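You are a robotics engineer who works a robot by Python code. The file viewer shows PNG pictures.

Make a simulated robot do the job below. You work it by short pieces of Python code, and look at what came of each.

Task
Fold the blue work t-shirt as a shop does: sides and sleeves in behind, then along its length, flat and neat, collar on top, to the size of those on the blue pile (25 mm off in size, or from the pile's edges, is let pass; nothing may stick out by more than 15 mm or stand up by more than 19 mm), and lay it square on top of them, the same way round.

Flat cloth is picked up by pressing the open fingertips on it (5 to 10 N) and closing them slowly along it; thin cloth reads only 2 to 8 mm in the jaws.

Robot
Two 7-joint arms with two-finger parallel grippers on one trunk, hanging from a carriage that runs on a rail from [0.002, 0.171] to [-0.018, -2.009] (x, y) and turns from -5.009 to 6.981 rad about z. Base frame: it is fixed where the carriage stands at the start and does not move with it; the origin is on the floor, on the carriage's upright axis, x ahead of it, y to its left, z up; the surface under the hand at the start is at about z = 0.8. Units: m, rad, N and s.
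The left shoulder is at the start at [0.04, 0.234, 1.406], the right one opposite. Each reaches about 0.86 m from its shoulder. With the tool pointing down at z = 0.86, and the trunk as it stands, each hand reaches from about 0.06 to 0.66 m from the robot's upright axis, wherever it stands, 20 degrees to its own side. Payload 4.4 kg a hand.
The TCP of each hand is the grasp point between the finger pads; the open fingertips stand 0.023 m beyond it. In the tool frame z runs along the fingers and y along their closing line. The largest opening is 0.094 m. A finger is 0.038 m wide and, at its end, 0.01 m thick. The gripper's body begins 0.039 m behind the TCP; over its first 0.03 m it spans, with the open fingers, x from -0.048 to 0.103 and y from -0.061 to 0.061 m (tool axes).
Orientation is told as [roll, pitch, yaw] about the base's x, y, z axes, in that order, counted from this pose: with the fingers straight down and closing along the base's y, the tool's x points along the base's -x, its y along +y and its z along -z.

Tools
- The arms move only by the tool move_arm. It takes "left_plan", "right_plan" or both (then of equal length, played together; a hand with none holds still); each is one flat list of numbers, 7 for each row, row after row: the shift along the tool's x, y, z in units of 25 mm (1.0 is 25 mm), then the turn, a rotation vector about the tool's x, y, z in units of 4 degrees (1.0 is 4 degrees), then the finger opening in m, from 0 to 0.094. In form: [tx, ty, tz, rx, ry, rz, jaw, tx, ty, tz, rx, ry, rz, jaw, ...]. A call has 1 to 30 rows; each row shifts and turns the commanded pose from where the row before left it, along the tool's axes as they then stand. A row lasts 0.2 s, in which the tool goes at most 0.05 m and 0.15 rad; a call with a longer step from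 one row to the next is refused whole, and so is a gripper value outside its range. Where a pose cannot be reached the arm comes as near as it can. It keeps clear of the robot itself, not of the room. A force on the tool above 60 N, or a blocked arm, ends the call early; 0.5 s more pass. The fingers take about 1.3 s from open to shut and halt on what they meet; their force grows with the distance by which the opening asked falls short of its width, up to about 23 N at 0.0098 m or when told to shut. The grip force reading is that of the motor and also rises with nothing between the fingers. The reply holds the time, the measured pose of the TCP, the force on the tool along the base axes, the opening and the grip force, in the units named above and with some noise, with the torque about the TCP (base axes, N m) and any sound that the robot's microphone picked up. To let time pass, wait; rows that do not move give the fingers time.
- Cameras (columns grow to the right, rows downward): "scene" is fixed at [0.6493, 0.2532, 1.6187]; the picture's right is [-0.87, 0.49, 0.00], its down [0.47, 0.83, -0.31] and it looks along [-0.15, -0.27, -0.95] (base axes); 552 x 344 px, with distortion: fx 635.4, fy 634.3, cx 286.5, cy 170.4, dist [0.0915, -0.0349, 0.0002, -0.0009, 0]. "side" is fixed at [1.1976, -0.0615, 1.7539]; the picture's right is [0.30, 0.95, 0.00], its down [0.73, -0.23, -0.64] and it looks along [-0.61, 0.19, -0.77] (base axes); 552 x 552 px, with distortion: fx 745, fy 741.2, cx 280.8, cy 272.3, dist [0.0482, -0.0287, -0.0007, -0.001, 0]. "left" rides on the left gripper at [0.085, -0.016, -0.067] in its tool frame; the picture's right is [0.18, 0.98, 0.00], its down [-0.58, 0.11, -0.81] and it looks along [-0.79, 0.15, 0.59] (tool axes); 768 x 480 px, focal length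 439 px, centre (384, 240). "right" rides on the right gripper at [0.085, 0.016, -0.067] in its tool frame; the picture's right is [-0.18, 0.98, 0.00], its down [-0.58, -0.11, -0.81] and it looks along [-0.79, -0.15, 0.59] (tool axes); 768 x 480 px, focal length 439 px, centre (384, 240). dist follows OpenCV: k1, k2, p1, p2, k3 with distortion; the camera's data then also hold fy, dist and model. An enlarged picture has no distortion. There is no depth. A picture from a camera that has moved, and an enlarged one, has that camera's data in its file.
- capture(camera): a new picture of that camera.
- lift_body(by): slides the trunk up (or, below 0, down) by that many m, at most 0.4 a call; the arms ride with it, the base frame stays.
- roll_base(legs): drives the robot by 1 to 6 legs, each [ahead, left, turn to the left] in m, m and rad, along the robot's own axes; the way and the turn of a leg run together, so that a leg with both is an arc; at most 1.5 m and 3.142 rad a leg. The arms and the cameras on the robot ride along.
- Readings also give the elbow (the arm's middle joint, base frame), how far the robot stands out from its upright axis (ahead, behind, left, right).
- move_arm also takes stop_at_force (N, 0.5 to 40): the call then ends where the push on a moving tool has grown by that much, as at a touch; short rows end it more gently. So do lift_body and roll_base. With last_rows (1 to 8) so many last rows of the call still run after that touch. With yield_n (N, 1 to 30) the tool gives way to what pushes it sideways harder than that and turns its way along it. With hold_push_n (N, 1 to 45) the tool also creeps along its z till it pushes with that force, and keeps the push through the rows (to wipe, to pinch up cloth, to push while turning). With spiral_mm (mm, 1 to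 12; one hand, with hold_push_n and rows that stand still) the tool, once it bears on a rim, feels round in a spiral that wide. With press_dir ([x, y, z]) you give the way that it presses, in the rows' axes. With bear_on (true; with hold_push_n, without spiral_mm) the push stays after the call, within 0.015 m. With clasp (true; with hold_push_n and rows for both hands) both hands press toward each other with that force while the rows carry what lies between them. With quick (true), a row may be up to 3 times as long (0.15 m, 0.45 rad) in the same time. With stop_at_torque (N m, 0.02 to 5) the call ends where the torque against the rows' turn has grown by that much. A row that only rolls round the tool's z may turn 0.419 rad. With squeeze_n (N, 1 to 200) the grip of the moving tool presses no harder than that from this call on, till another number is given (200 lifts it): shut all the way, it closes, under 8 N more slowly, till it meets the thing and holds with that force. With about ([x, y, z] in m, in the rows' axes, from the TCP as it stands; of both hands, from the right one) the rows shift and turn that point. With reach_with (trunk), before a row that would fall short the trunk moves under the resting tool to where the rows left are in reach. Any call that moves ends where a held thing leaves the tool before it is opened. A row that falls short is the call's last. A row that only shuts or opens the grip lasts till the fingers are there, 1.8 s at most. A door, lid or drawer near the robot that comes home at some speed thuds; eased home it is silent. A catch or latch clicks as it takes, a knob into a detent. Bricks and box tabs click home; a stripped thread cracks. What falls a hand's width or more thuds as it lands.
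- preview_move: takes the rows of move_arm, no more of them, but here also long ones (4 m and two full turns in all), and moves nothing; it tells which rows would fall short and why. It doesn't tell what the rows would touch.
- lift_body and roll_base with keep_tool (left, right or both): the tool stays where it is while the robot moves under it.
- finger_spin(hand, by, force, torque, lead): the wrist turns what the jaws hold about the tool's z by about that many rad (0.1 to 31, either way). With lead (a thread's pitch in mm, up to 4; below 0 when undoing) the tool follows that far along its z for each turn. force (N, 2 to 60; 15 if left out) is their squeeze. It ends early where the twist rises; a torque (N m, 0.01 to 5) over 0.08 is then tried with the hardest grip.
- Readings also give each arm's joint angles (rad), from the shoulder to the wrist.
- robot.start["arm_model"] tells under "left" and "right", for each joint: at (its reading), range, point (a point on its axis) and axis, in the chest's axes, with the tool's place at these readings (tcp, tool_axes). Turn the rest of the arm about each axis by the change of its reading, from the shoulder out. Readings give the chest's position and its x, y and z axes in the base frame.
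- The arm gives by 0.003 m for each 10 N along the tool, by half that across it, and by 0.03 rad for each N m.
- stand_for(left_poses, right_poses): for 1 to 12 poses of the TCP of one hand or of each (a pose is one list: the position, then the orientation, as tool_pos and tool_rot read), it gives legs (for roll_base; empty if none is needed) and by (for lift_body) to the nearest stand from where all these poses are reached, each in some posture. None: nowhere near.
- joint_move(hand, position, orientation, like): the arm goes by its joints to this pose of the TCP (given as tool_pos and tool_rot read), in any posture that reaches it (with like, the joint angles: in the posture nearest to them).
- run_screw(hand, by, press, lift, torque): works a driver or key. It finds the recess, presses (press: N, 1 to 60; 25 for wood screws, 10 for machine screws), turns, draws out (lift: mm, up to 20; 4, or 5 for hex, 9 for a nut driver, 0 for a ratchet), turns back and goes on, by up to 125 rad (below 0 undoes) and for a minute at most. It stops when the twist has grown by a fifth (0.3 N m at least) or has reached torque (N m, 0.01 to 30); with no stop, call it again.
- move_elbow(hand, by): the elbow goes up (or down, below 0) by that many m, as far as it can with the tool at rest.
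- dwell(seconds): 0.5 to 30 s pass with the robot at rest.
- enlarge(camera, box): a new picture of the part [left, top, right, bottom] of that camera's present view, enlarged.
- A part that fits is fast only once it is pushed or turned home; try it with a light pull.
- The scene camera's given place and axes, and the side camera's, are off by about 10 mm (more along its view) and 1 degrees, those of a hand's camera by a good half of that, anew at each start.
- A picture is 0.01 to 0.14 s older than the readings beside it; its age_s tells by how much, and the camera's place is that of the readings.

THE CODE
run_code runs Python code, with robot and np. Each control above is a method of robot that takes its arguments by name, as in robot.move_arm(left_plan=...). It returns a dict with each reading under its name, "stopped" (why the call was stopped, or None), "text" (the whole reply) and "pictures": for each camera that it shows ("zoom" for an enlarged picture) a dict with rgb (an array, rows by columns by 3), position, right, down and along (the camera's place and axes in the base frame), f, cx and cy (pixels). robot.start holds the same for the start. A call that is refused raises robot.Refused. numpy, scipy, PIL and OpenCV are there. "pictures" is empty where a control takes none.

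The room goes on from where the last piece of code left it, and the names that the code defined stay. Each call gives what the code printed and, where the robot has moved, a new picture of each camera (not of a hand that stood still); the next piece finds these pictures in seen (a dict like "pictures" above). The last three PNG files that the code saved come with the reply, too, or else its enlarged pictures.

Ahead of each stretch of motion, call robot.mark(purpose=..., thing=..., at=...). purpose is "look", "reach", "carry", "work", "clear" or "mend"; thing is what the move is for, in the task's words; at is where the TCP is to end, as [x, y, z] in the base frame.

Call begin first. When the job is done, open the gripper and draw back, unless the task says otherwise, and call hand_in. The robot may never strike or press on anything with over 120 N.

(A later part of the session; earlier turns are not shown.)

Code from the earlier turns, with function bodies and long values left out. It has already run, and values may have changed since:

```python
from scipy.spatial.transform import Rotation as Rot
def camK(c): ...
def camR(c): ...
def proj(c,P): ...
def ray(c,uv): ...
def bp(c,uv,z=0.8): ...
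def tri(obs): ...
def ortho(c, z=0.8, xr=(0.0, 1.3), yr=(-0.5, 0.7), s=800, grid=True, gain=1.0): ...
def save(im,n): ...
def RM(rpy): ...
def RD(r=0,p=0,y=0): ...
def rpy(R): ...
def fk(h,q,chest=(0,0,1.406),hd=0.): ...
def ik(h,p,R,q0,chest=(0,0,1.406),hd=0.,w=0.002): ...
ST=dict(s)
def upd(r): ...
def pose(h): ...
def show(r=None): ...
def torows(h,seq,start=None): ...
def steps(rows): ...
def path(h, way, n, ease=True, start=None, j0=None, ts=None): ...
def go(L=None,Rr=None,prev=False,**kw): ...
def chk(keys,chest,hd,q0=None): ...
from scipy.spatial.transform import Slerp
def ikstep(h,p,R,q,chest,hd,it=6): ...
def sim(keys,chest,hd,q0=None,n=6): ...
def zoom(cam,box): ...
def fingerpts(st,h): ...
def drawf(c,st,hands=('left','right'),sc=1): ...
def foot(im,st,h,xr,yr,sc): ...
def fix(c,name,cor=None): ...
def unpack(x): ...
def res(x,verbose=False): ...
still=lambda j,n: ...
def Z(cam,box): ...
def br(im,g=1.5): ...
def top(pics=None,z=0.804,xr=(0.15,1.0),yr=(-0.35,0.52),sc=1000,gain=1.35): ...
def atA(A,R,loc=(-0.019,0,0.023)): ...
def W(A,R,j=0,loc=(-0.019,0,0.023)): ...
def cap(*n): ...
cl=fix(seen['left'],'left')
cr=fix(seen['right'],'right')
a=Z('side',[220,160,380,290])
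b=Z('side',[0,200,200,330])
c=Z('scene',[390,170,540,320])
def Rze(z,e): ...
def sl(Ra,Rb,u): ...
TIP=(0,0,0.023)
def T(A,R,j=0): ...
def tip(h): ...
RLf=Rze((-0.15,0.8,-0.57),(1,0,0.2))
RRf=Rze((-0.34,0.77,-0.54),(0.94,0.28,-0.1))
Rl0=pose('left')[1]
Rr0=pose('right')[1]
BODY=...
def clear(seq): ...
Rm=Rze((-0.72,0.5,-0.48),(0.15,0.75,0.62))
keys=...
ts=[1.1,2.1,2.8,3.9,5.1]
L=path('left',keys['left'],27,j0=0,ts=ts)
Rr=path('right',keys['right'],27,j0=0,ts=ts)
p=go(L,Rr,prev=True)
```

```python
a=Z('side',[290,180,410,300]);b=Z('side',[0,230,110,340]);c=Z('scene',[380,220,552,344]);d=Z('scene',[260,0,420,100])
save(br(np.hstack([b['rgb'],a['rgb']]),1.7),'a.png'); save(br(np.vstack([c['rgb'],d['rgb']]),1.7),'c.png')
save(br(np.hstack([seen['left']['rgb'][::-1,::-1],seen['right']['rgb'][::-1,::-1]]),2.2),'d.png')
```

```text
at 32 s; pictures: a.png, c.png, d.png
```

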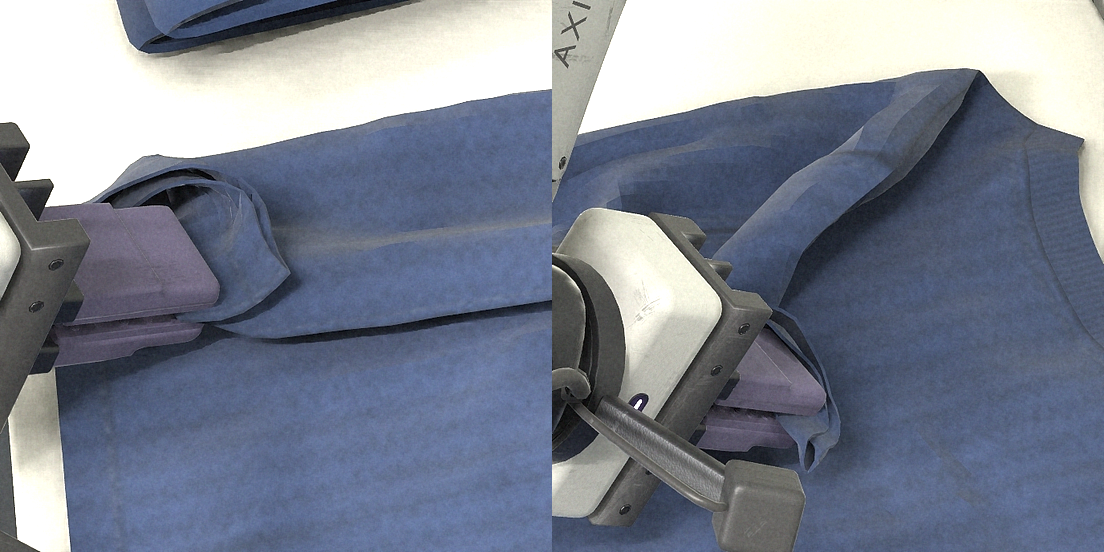

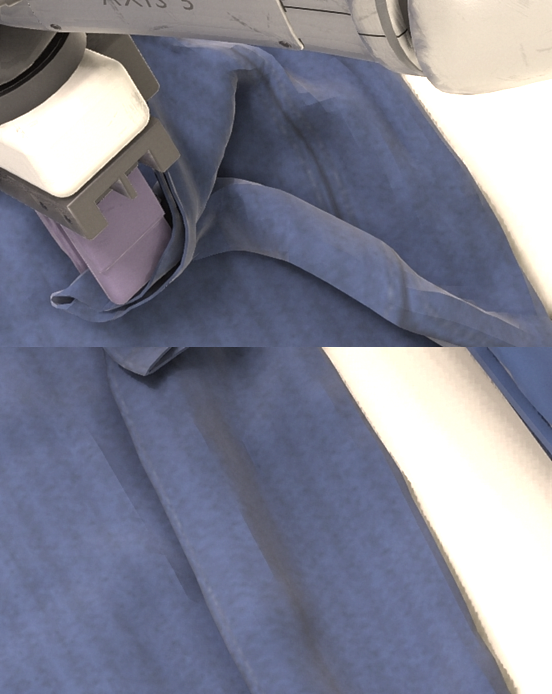

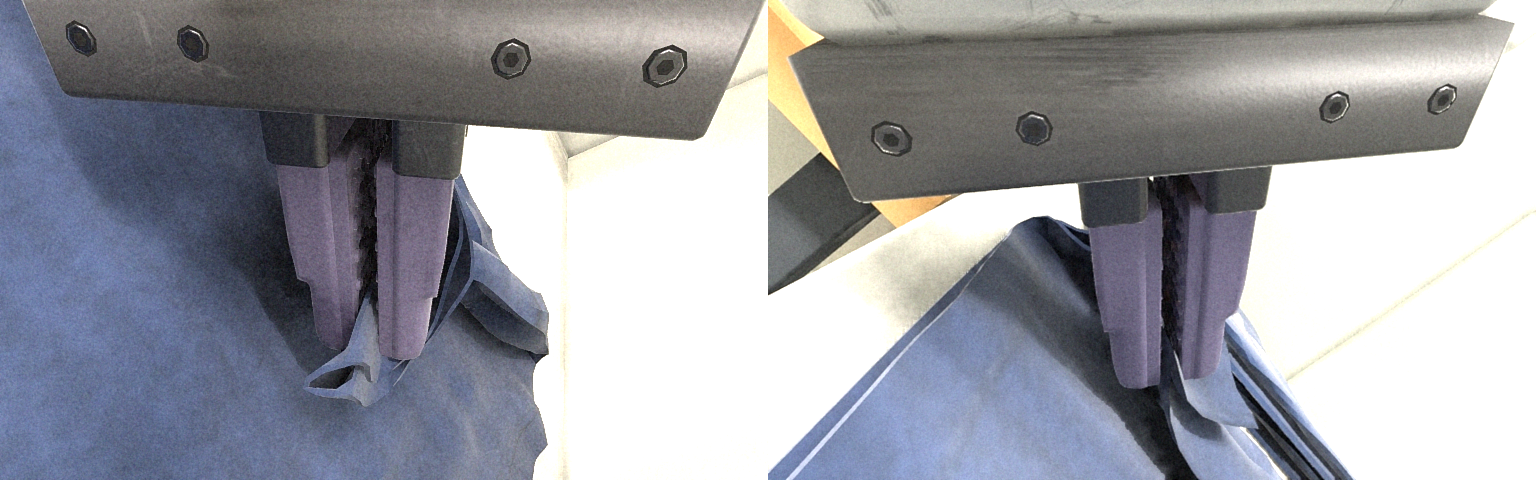

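```python
robot.mark(purpose='clear',thing='near side of the blue work t-shirt',at=[0.56,0.15,0.92])
tl,tr=tip('left'),tip('right')
L=path('left',[T((0.495,0.266,0.845),RLf,0)],3,j0=0)
Rr=path('right',[T((0.381,-0.206,0.832),RRf,0)],3,j0=0)
L+= [(L[-1][0],RLf,0.024)]*2; Rr+=[(Rr[-1][0],RRf,0.02)]*2
L+=path('left',[T((0.512,0.215,0.85),RLf,0.03),T((0.56,0.16,0.90),RLf,0.04)],8,start=L[-1][:2],j0=0.024)
Rr+=path('right',[T((0.395,-0.26,0.84),RRf,0.02),T((0.42,-0.31,0.89),RRf,0.03)],8,start=Rr[-1][:2],j0=0.02)
print(clear(L));print(clear(Rr))
p=go(L,Rr,prev=True)
if 'every row' in p['text']:
    r=go(L,Rr); save(top(cap(),xr=(0.2,0.75)),'b.png')
```

```text
body z 0.829 finger z 0.826 wrist z 0.880 ymax 0.253
body z 0.816 finger z 0.813 wrist z 0.865 ymax -0.208
{'left_plan': (np.float64(0.0212), np.float64(0.004), 13), 'right_plan': (np.float64(0.0193), np.float64(0.002), 13)}
every row is in reach
{'left_plan': (np.float64(0.0212), np.float64(0.004), 13), 'right_plan': (np.float64(0.0193), np.float64(0.002), 13)}
t 35.2 stopped None base [-0.0022, -0.2133, -0.262] chest [-0.0024, -0.2151, 1.3061]
  left [0.5637, 0.1413, 0.9119] [-55.3, 2.5, -167.6] F [-0.2, -1.8, -2.4] w 0.0398 g 0.0 elb [0.39, 0.201, 1.182] q [1.093, 0.883, -1.721, 1.401, 0.892, -1.888, -1.969]
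  right [0.4275, -0.3285, 0.9022] [-57.3, -7.3, -161.3] F [-5.3, -0.8, -2.1] w 0.0286 g 0.0 elb [0.271, -0.634, 1.163] q [1.194, 0.344, -1.92, 1.29, 2.536, -0.972, 2.985]
at 35 s; pictures: scene, right, left, side, b.png
```

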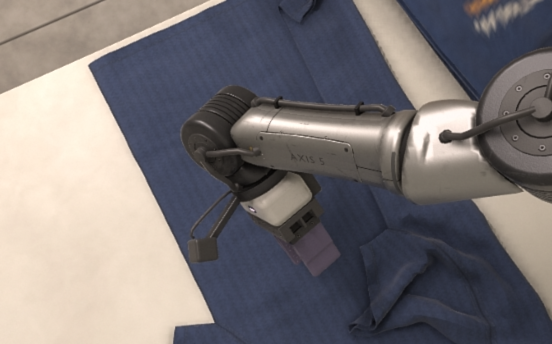

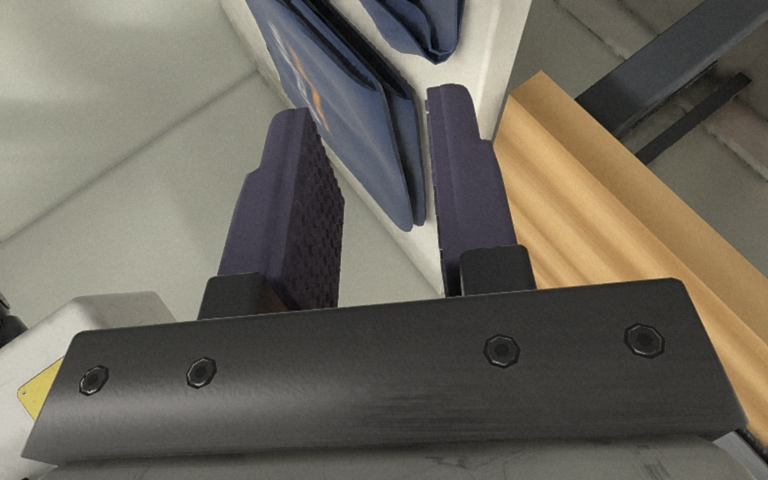

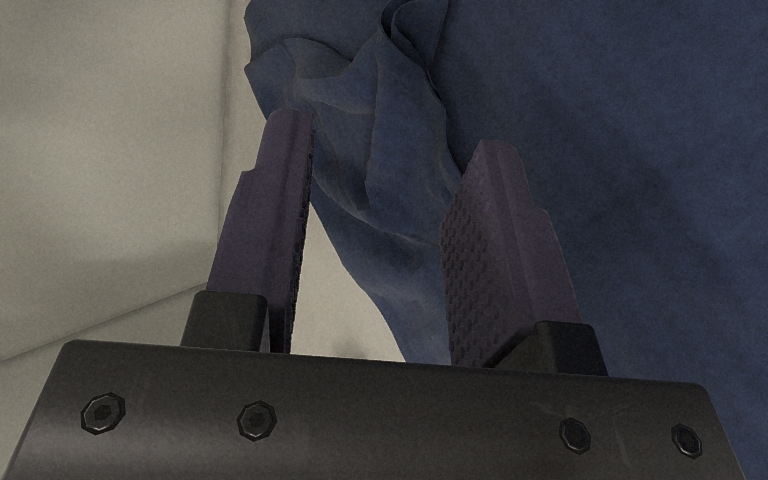

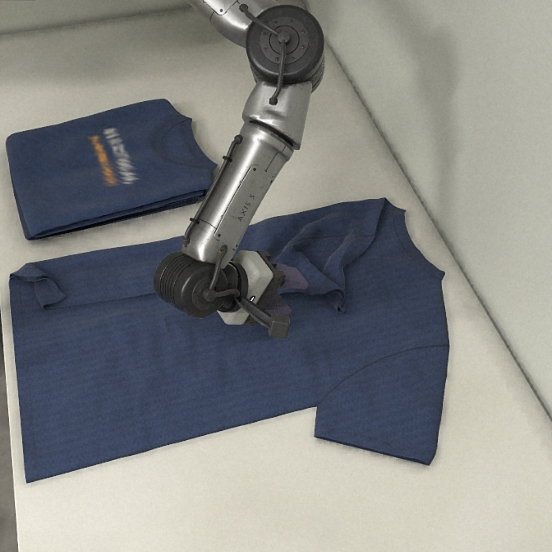

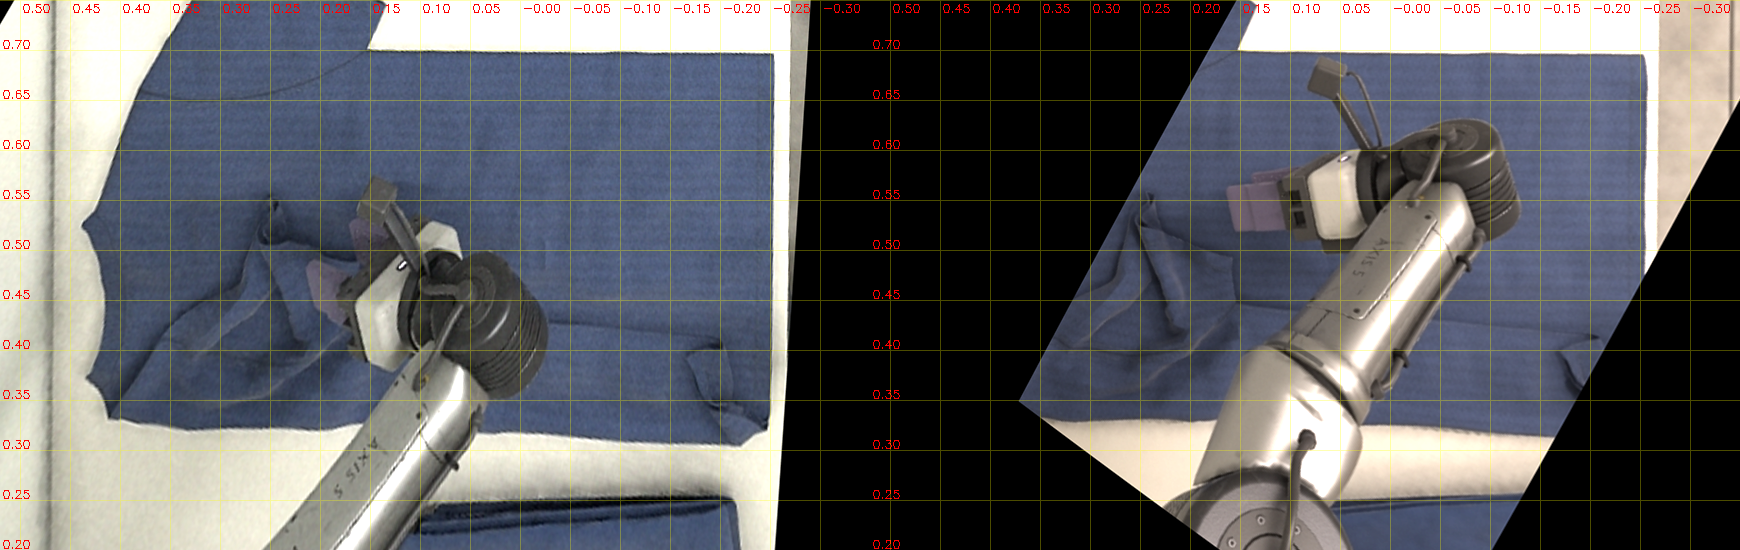

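```python
a=Z('side',[260,185,400,325]);b=Z('side',[0,240,92,332]);c=Z('scene',[335,215,535,344]);d=Z('scene',[255,0,375,75])
save(br(np.hstack([b['rgb'],a['rgb']]),1.7),'a.png'); save(br(np.vstack([c['rgb'],d['rgb']]),1.7),'c.png')
save(np.hstack([ortho(a,0.81,(0.28,0.6),(0.12,0.45),2400,gain=1.8),ortho(c,0.81,(0.28,0.6),(0.12,0.45),2400,gain=1.8)]),'d.png')
```

```text
at 35 s; pictures: a.png, c.png, d.png
```

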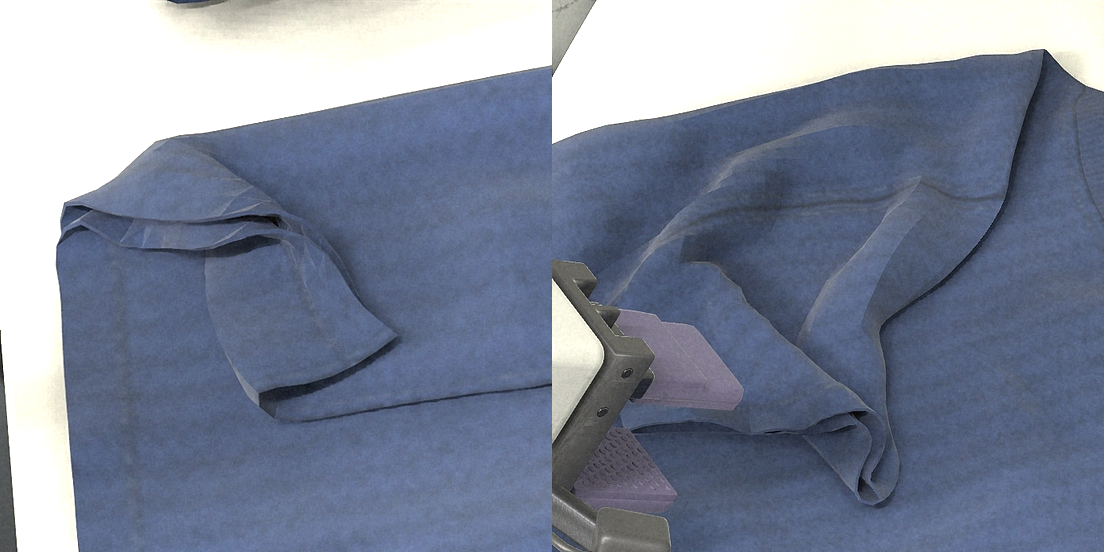

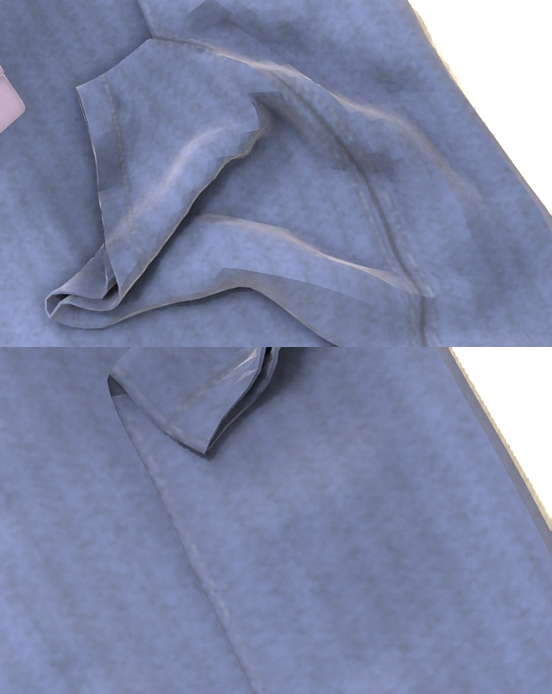

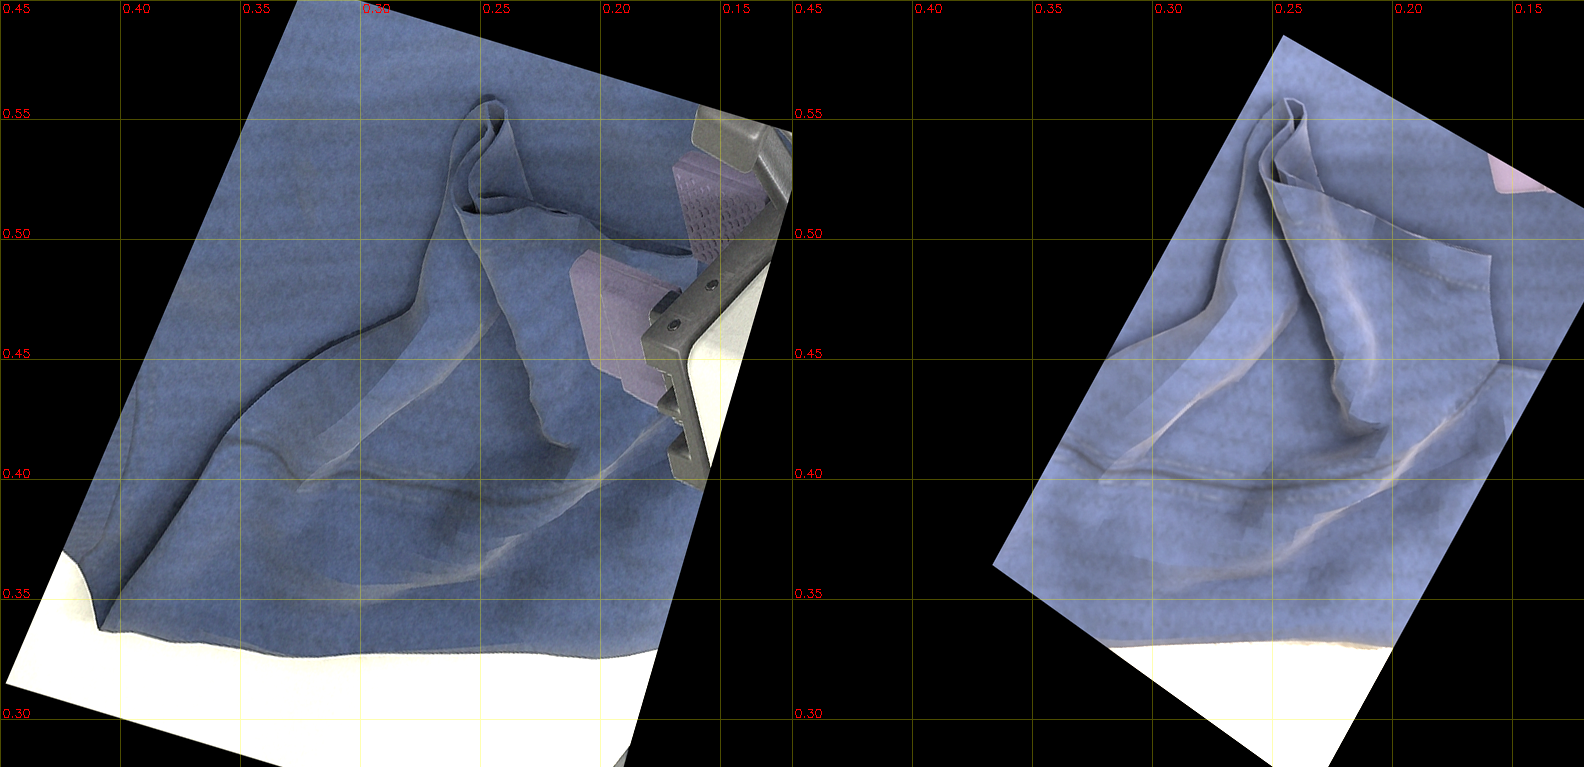

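```python
def TR(*obs):
    X,e=tri(list(obs)); return X.round(4).tolist(),[v.tolist() for v in e]
print('tip',TR((a,(322,503)),(c,(47,312))))
print('tip2',TR((a,(307,485)),(c,(46,298))))
print('pleat top',TR((a,(314,410)),(c,(119,306))))
print('pleat end',TR((a,(130,260)),(c,(256,96))))
print('ridge end',TR((a,(368,176)),(c,(415,295))))
print('shoulder kink',TR((a,(330,325)),(c,(247,288))))
print('dog corner',TR((b,(398,337)),(d,(207,107))))
print('dog roll top',TR((b,(258,393)),(d,(109,29))))
print('dog roll bottom',TR((b,(275,418)),(d,(113,50))))
e=Z('side',[315,265,365,320]);f=Z('scene',[340,295,405,344])
save(br(np.vstack([e['rgb'],f['rgb']]),1.8),'a.png')
save(np.hstack([ortho(b,0.81,(0.28,0.46),(-0.28,-0.1),3600,gain=1.8),ortho(d,0.81,(0.28,0.46),(-0.28,-0.1),3600,gain=1.8)]),'d.png')
```

```text
tip ([0.5592, 0.243, 0.8124], [[-1.3, -0.1], [-0.0, 1.1]])
tip2 ([0.5575, 0.2371, 0.8242], [[0.3, 0.3], [0.0, -0.4]])
pleat top ([0.5297, 0.2532, 0.8314], [[8.4, 2.3], [0.0, -8.0]])
pleat end ([0.4248, 0.2053, 0.8259], [[-0.9, -0.0], [0.0, 0.7]])
ridge end ([0.4128, 0.3166, 0.8309], [[-1.6, -0.2], [0.1, 1.5]])
shoulder kink ([0.4733, 0.2781, 0.8133], [[-1.5, -0.1], [0.0, 1.4]])
dog corner ([0.4012, -0.1637, 0.8125], [[-0.2, 0.2], [0.0, 0.2]])
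dog roll top ([0.4165, -0.1995, 0.8203], [[2.1, 1.7], [0.3, -2.1]])
dog roll bottom ([0.4161, -0.1982, 0.8088], [[0.3, 0.5], [0.1, -0.4]])
at 35 s; pictures: a.png, d.png
```

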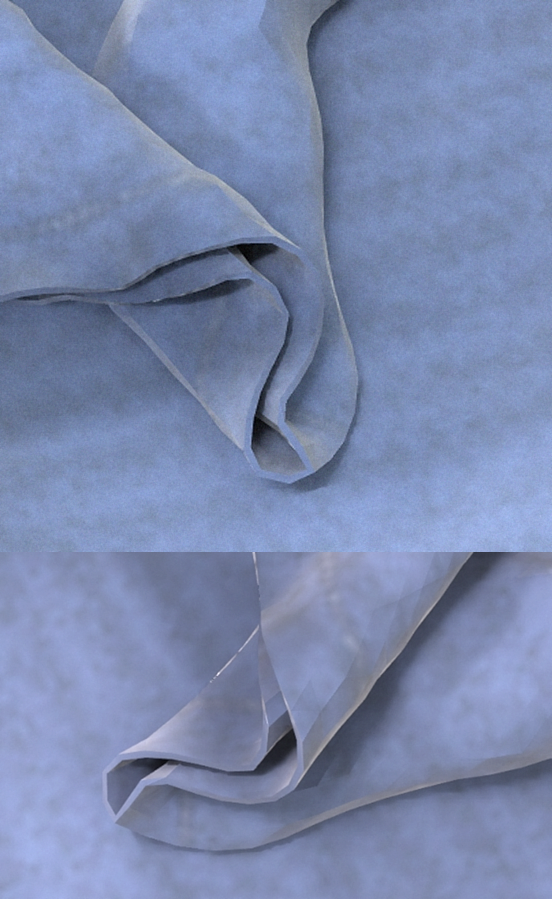

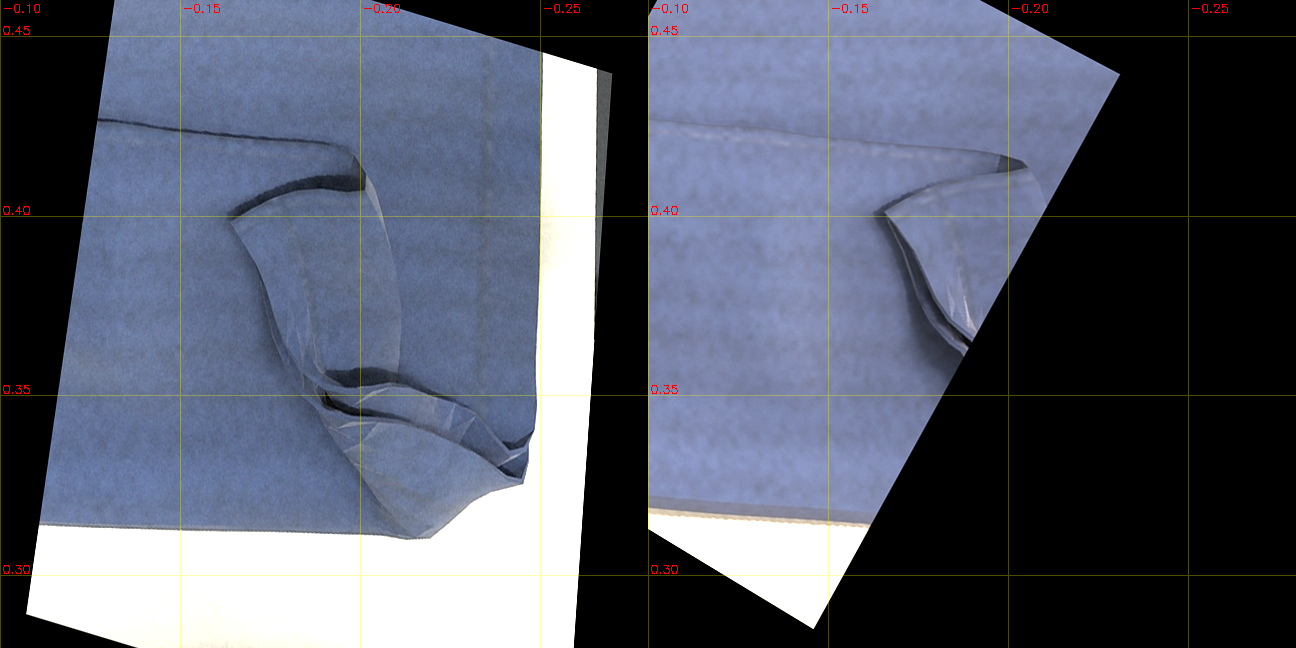

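```python
RLg=RD(0,0,-175); RRs=RD(0,0,-90)
L=path('left',[T((0.563,0.235,0.868),RD(-12,0,-173),0.045),T((0.561,0.247,0.835),RLg,0.045),T((0.561,0.247,0.808),RLg,0.045)],15,ts=[2,2.8,3.6])
Rr=path('right',[T((0.40,-0.19,0.88),RD(-15,0,-110),0.018),T((0.388,-0.135,0.845),RRs,0.016),T((0.388,-0.133,0.812),RRs,0.016)],15,ts=[2,2.9,3.6])
print(clear(L));print(clear(Rr))
p=go(L,Rr,prev=True)
if 'every row' in p['text']:
    robot.mark(purpose='mend',thing='pleated sleeve tip and dog-eared hem corner of the blue work t-shirt',at=[float(v) for v in L[-1][0]])
    r=go(L,Rr)
```

```text
body z 0.870 finger z 0.808 wrist z 0.928 ymax 0.312
body z 0.874 finger z 0.812 wrist z 0.931 ymax -0.030
{'left_plan': (np.float64(0.015), np.float64(0.115), 15), 'right_plan': (np.float64(0.0268), np.float64(0.179), 15)}
right hand would fall short: row 11, 12, 13 (row 11: joint 2, 7 at its end (1 is at the shoulder); short by 0.01 m and 0.07 rad; another posture of the arm reaches the last pose; with reach_with the robot looks for a place from which the rows are in reach)
at 35 s; pictures: scene, side
```

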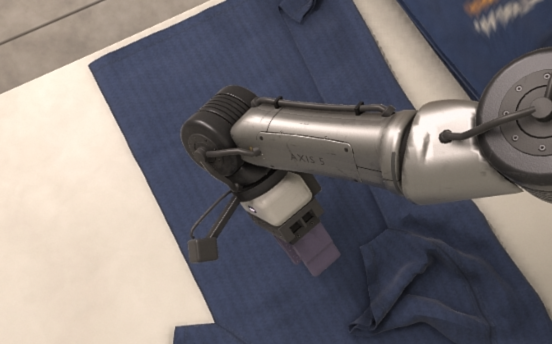

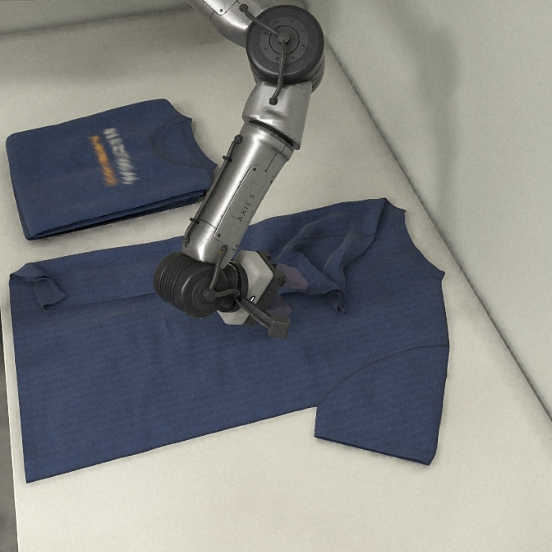

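```python
RRs=RD(0,0,0)
L=path('left',[T((0.563,0.235,0.868),RD(-12,0,-173),0.045),T((0.561,0.247,0.835),RLg,0.045),T((0.561,0.247,0.808),RLg,0.045)],25,ts=[2,2.8,3.6],ease=False)
Rr=path('right',[T((0.41,-0.25,0.895),RD(-22,0,-85),0.015),T((0.386,-0.145,0.85),RD(0,0,-12),0.0),T((0.383,-0.138,0.812),RRs,0.0)],25,ts=[1.55,3.05,3.6],ease=False)
print(clear(L));print(clear(Rr))
p=go(L,Rr,prev=True)
if 'every row' in p['text']:
    robot.mark(purpose='mend',thing='pleated sleeve tip and dog-eared hem corner of the blue work t-shirt',at=[float(v) for v in L[-1][0]])
    r=go(L,Rr)
```

```text
body z 0.870 finger z 0.808 wrist z 0.928 ymax 0.312
body z 0.874 finger z 0.812 wrist z 0.932 ymax -0.073
{'left_plan': (np.float64(0.0087), np.float64(0.055), 25), 'right_plan': (np.float64(0.0137), np.float64(0.138), 25)}
every row is in reach
{'left_plan': (np.float64(0.0087), np.float64(0.055), 25), 'right_plan': (np.float64(0.0137), np.float64(0.138), 25)}
t 40.7 stopped None base [-0.0022, -0.2133, -0.262] chest [-0.0022, -0.2151, 1.3059]
  left [0.5611, 0.2469, 0.8311] [-0.2, 0.0, -175.2] F [0.5, -0.6, 0.1] w 0.046 g 0.0 elb [0.308, 0.292, 1.195] q [0.841, 1.189, -1.501, 1.216, 1.522, -0.906, -2.758]
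  right [0.3822, -0.138, 0.8344] [-0.1, 0.2, -0.1] F [-2.8, -1.8, -1.3] w 0.0 g 17.0 elb [0.312, -0.421, 1.143] q [1.136, -0.244, -2.037, 1.274, 1.241, -1.138, 1.429]
at 41 s; pictures: scene, right, left, side
```

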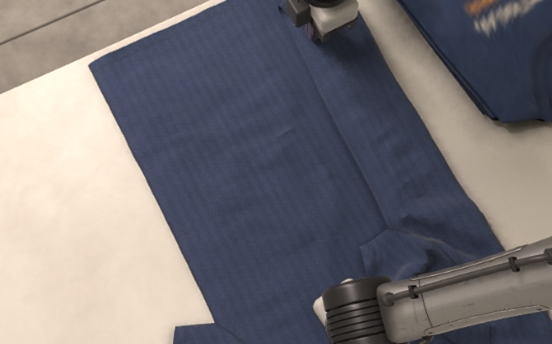

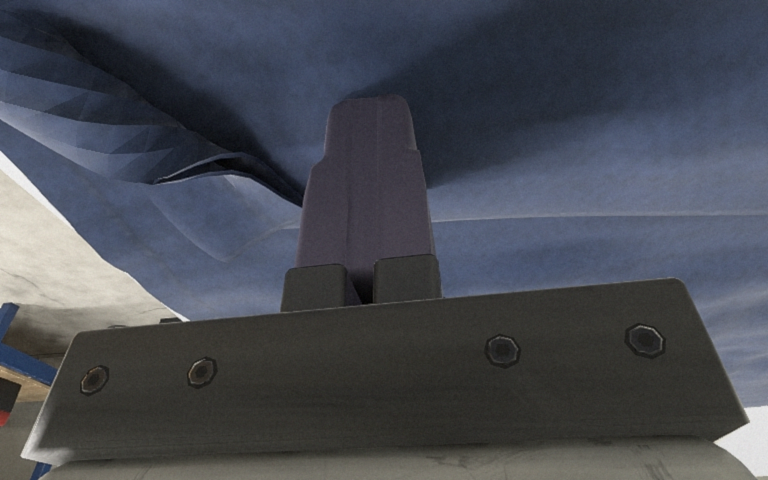

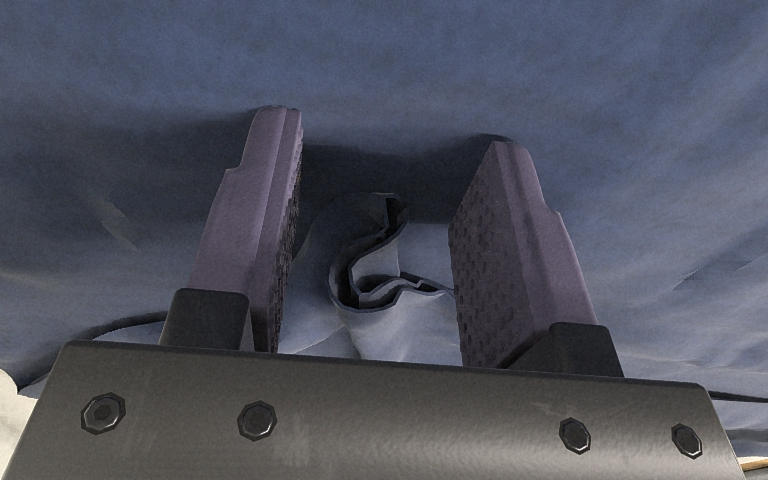

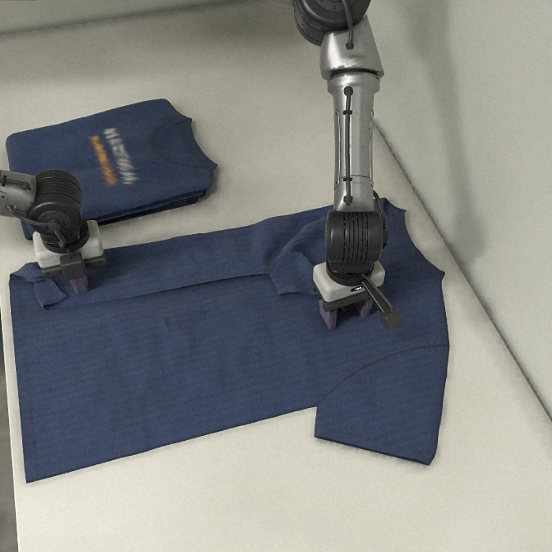

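```python
robot.mark(purpose='mend',thing='dog-eared hem corner of the blue work t-shirt: brush it flat',at=[0.405,-0.272,0.834])
Rr=path('right',[T((0.388,-0.19,0.8105),RRs,0),T((0.402,-0.245,0.8105),RRs,0),T((0.41,-0.285,0.812),RRs,0)],12,j0=0)
pl=pose('left')[0]
L=[(pl,RLg,j) for j in (0.038,0.03,0.022,0.014,0,0,0,0,0,0,0,0)]
r=go(L,Rr)
b=Z('side',[0,240,110,350]); save(br(b['rgb'],1.7),'a.png')
```

```text
{'left_plan': (np.float64(0.0), np.float64(0.005), 12), 'right_plan': (np.float64(0.0157), np.float64(0.001), 12)}
t 43.5 stopped None base [-0.0022, -0.2133, -0.262] chest [-0.0024, -0.2151, 1.3061]
  left [0.561, 0.2471, 0.8311] [0.4, 0.1, -174.7] F [-0.4, -1.5, -0.3] w 0.0026 g 22.9 elb [0.307, 0.292, 1.195] q [0.836, 1.19, -1.497, 1.215, 1.534, -0.901, -2.761]
  right [0.4103, -0.2839, 0.8347] [-0.1, 0.2, 0.3] F [0.6, 1.0, -2.4] w 0.0 g 16.0 elb [0.312, -0.544, 1.168] q [1.232, 0.077, -2.065, 1.478, 1.237, -1.052, 1.307]
at 43 s; pictures: scene, right, left, side, a.png
```

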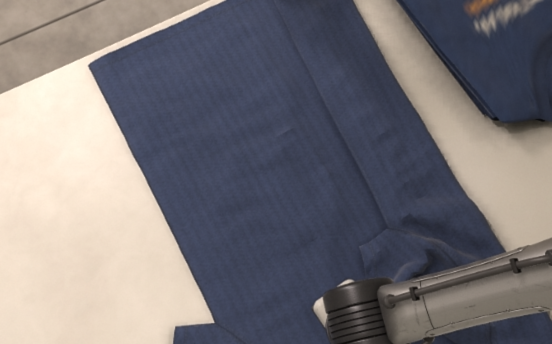

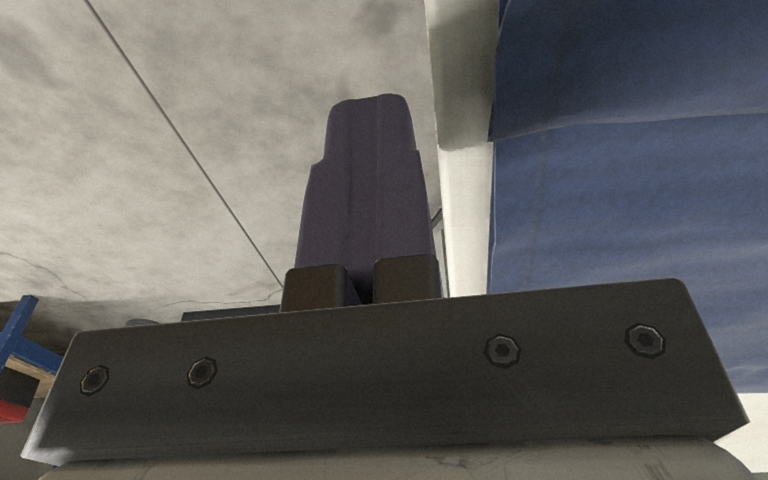

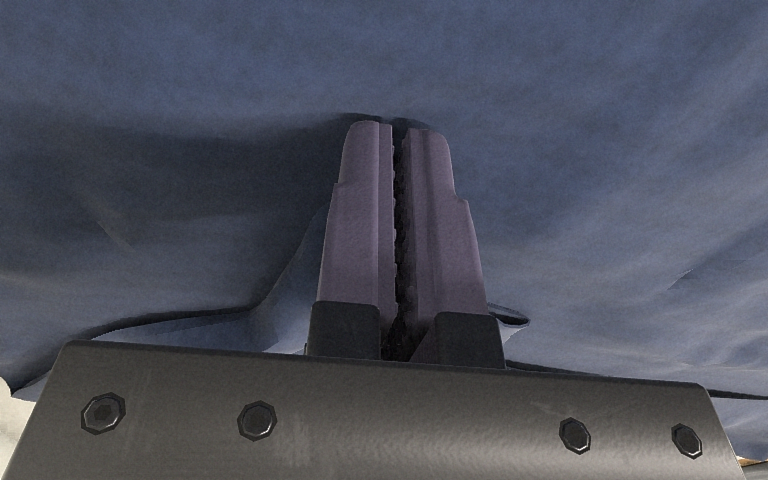

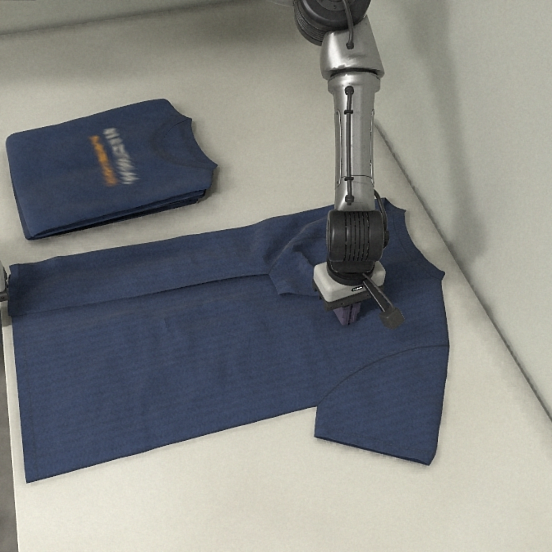

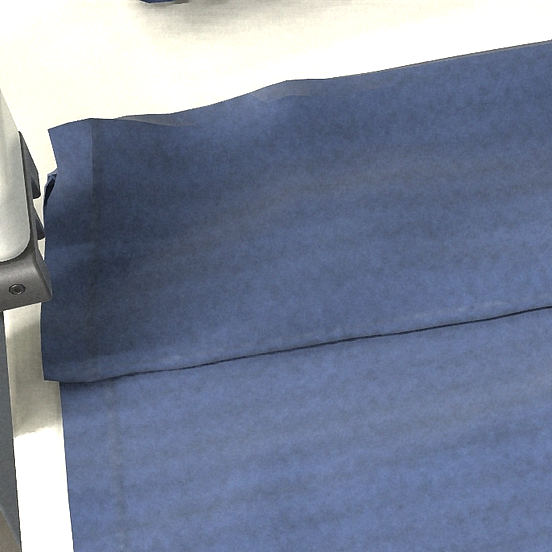

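```python
G=(-0.01,0,0.016)
def Wg(A,R,j=0): return W(A,R,j,G)
Ra=RD(-15,0,-172);Rb=RD(-30,0,-170);Rc=RD(-48,0,-172)
keysL=[Wg((0.47,0.255,0.915),RD(-8,0,-173)),Wg((0.36,0.26,1.01),Ra),Wg((0.28,0.263,1.022),Rb),Wg((0.268,0.264,0.988),Rb),Wg((0.312,0.264,0.995),Rb),Wg((0.42,0.264,0.91),RD(-40,0,-171)),Wg((0.532,0.264,0.83),Rc)]
L=path('left',keysL,28,j0=0,ts=[1.2,2.4,3.2,3.7,4.3,5.5,6.8])
print(clear(L))
p=go(L,None,prev=True)
if 'every row' in p['text']:
    robot.mark(purpose='mend',thing='near sleeve of the blue work t-shirt: lay it flat',at=[float(v) for v in L[-1][0]])
    r=go(L); save(top(cap(),xr=(0.2,0.75)),'b.png')
```

```text
body z 0.827 finger z 0.818 wrist z 0.884 ymax 0.311
{'left_plan': (np.float64(0.0364), np.float64(0.1), 28)}
every row is in reach
{'left_plan': (np.float64(0.0364), np.float64(0.1), 28)}
t 49.6 stopped None base [-0.0022, -0.2133, -0.262] chest [-0.0023, -0.2152, 1.3055]
  left [0.5435, 0.2531, 0.8408] [-48.2, -0.2, -172.1] F [-0.3, -0.1, 0.4] w 0.0026 g 22.8 elb [0.342, 0.248, 1.164] q [0.887, 1.021, -1.62, 1.283, 0.791, -1.527, -2.169]
  right [0.4106, -0.2845, 0.8347] [-0.1, 0.2, 0.3] F [-1.9, -1.3, -1.7] w 0.0 g 16.0 elb [0.312, -0.545, 1.167] q [1.234, 0.077, -2.063, 1.48, 1.237, -1.054, 1.307]
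at 50 s; pictures: scene, left, side, b.png
```

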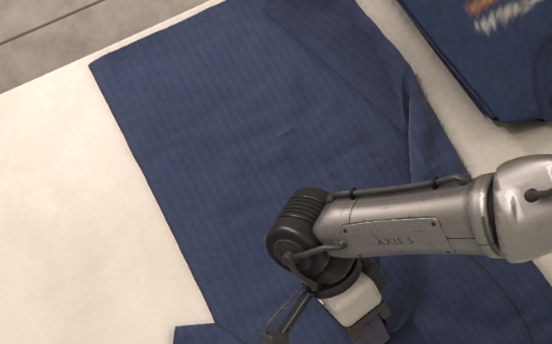

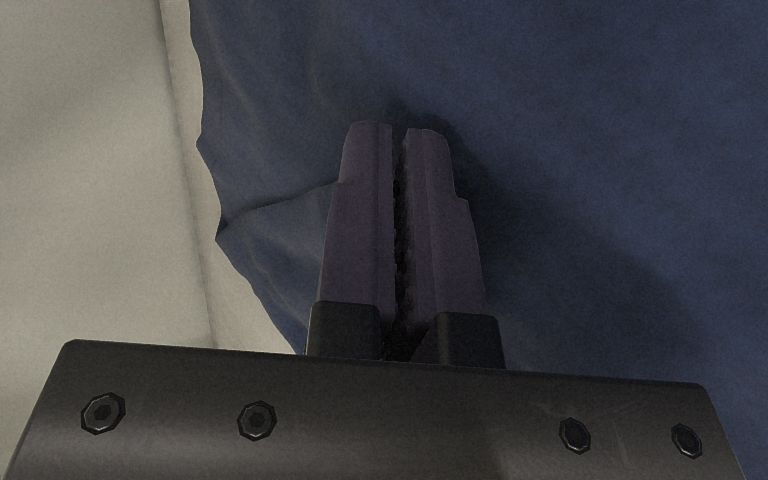

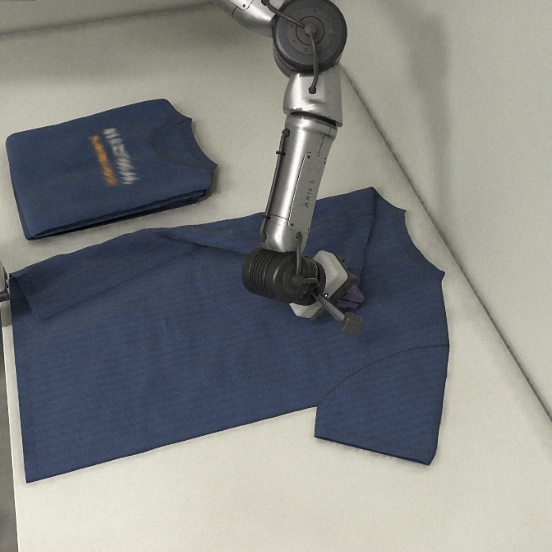

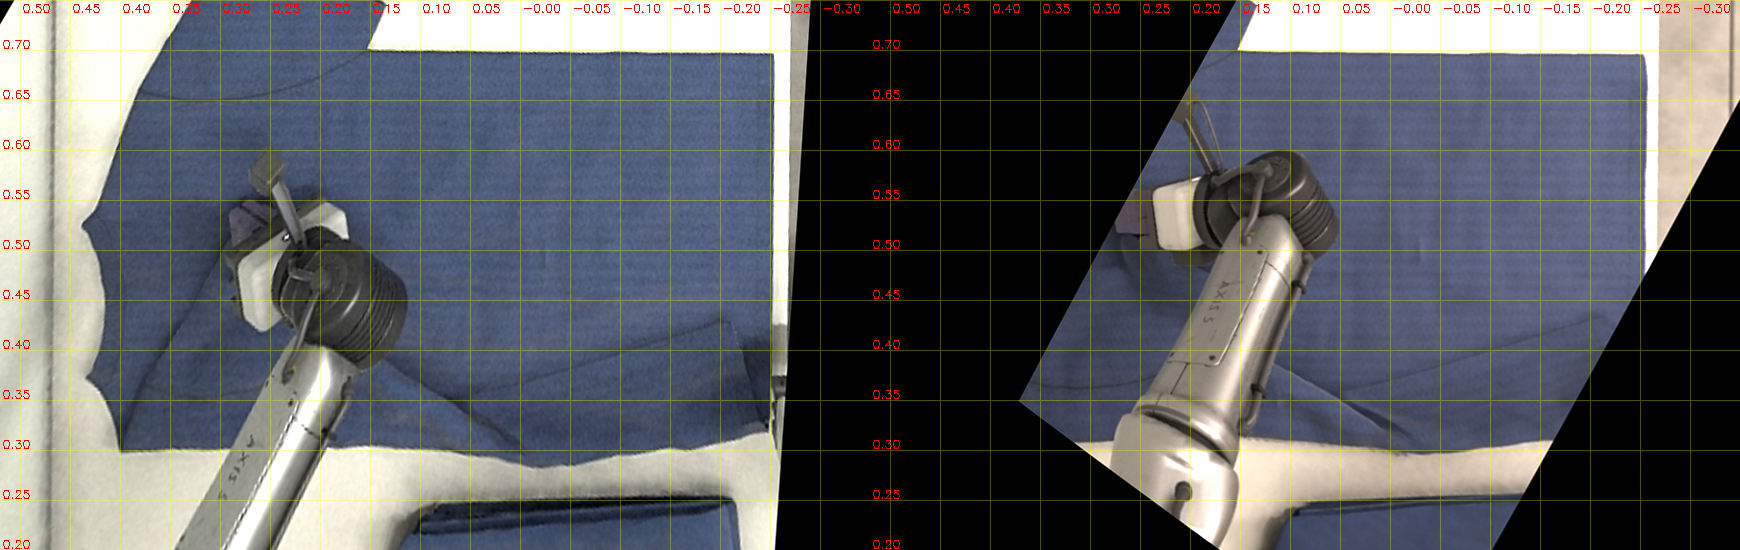

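```python
b=Z('side',[0,240,110,350]); a=Z('side',[120,190,300,320]); d=Z('scene',[250,0,410,100]); c=Z('scene',[350,50,500,190])
save(br(np.hstack([b['rgb'],a['rgb']]),1.7),'a.png'); save(br(np.vstack([c['rgb'],d['rgb']]),1.7),'c.png')
rr=fix(cap('right')['right'],'right'); save(br(rr['rgb'],1.8),'d.png')
```

```text
at 50 s; pictures: a.png, c.png, d.png
```

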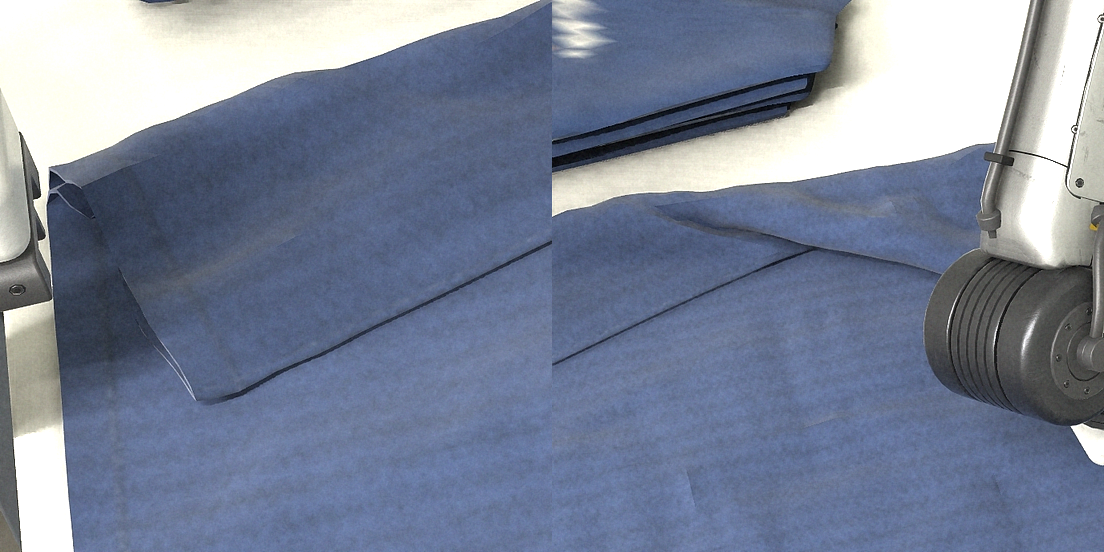

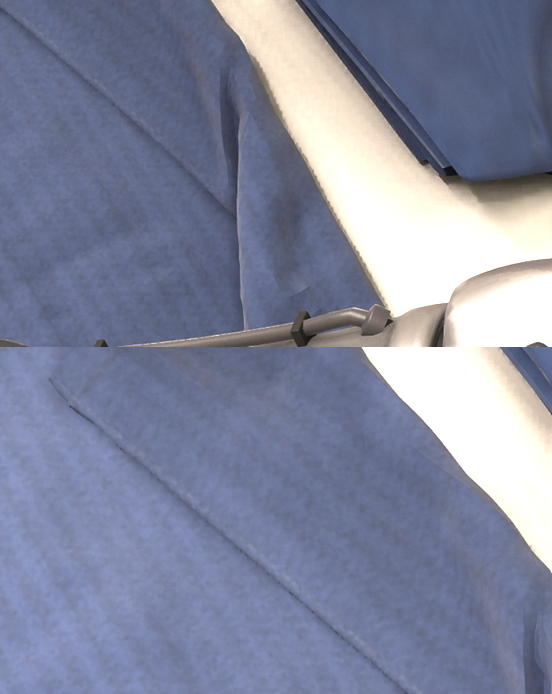

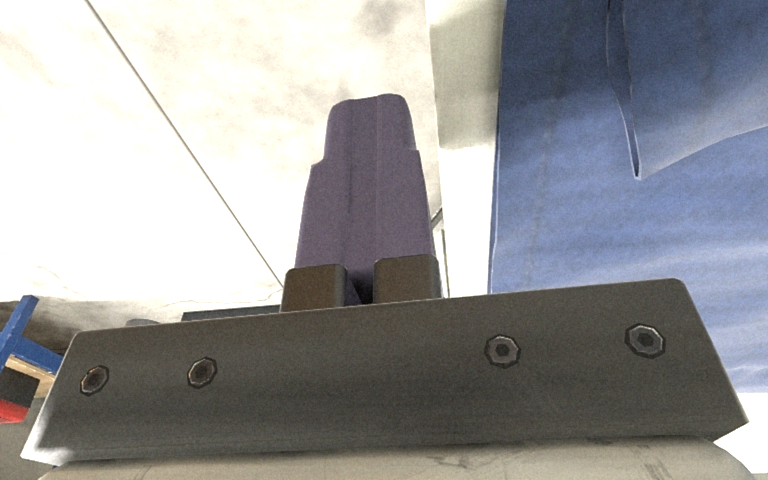

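```python
robot.mark(purpose='mend',thing='near side flap of the blue work t-shirt: stroke its pleat out',at=[0.397,-0.232,0.827])
Rr=path('right',[T((0.408,-0.265,0.828),RD(0,0,3),0),T((0.405,-0.2,0.828),RD(0,0,12),0),T((0.404,-0.19,0.8125),RD(0,0,14),0),T((0.404,-0.19,0.8045),RD(0,0,14),0)],10,j0=0,ts=[1,2.4,3.3,4.2])
r=go(None,Rr); print(tip('right'))
Rr=path('right',[T((0.401,-0.212,0.8042),RD(0,0,7),0)],5,j0=0)
r=go(None,Rr); print(tip('right'))
save(top(cap(),xr=(0.2,0.75)),'b.png')
```

```text
{'right_plan': (np.float64(0.0285), np.float64(0.059), 10)}
t 52.0 stopped None base [-0.0022, -0.2133, -0.262] chest [-0.0023, -0.2151, 1.3063]
  left [0.5437, 0.2536, 0.8406] [-48.2, -0.1, -172.1] F [-0.5, -0.3, -0.2] w 0.0026 g 22.3 elb [0.342, 0.248, 1.164] q [0.885, 1.019, -1.62, 1.278, 0.792, -1.524, -2.169]
  right [0.4036, -0.1894, 0.8288] [0.2, 0.1, 13.6] F [-1.6, -0.9, 0.3] w 0.0 g 16.3 elb [0.317, -0.461, 1.152] q [1.176, -0.143, -2.059, 1.312, 1.264, -1.08, 1.127]
[ 0.40353909 -0.18934373  0.80580015]
{'right_plan': (np.float64(0.0057), np.float64(0.029), 5)}
t 53.3 stopped None base [-0.0022, -0.2133, -0.262] chest [-0.0021, -0.215, 1.3063]
  left [0.5439, 0.2539, 0.8407] [-48.2, -0.1, -172.1] F [-1.2, -0.2, 0.6] w 0.0026 g 22.8 elb [0.342, 0.248, 1.164] q [0.885, 1.019, -1.62, 1.278, 0.792, -1.524, -2.169]
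  right [0.4019, -0.2114, 0.828] [0.4, -0.3, 7.7] F [-0.6, 1.9, 4.6] w 0.0 g 16.4 elb [0.316, -0.484, 1.151] q [1.18, -0.08, -2.053, 1.374, 1.229, -1.075, 1.237]
[ 0.40199246 -0.21122508  0.80500085]
at 54 s; pictures: scene, right, side, b.png
```

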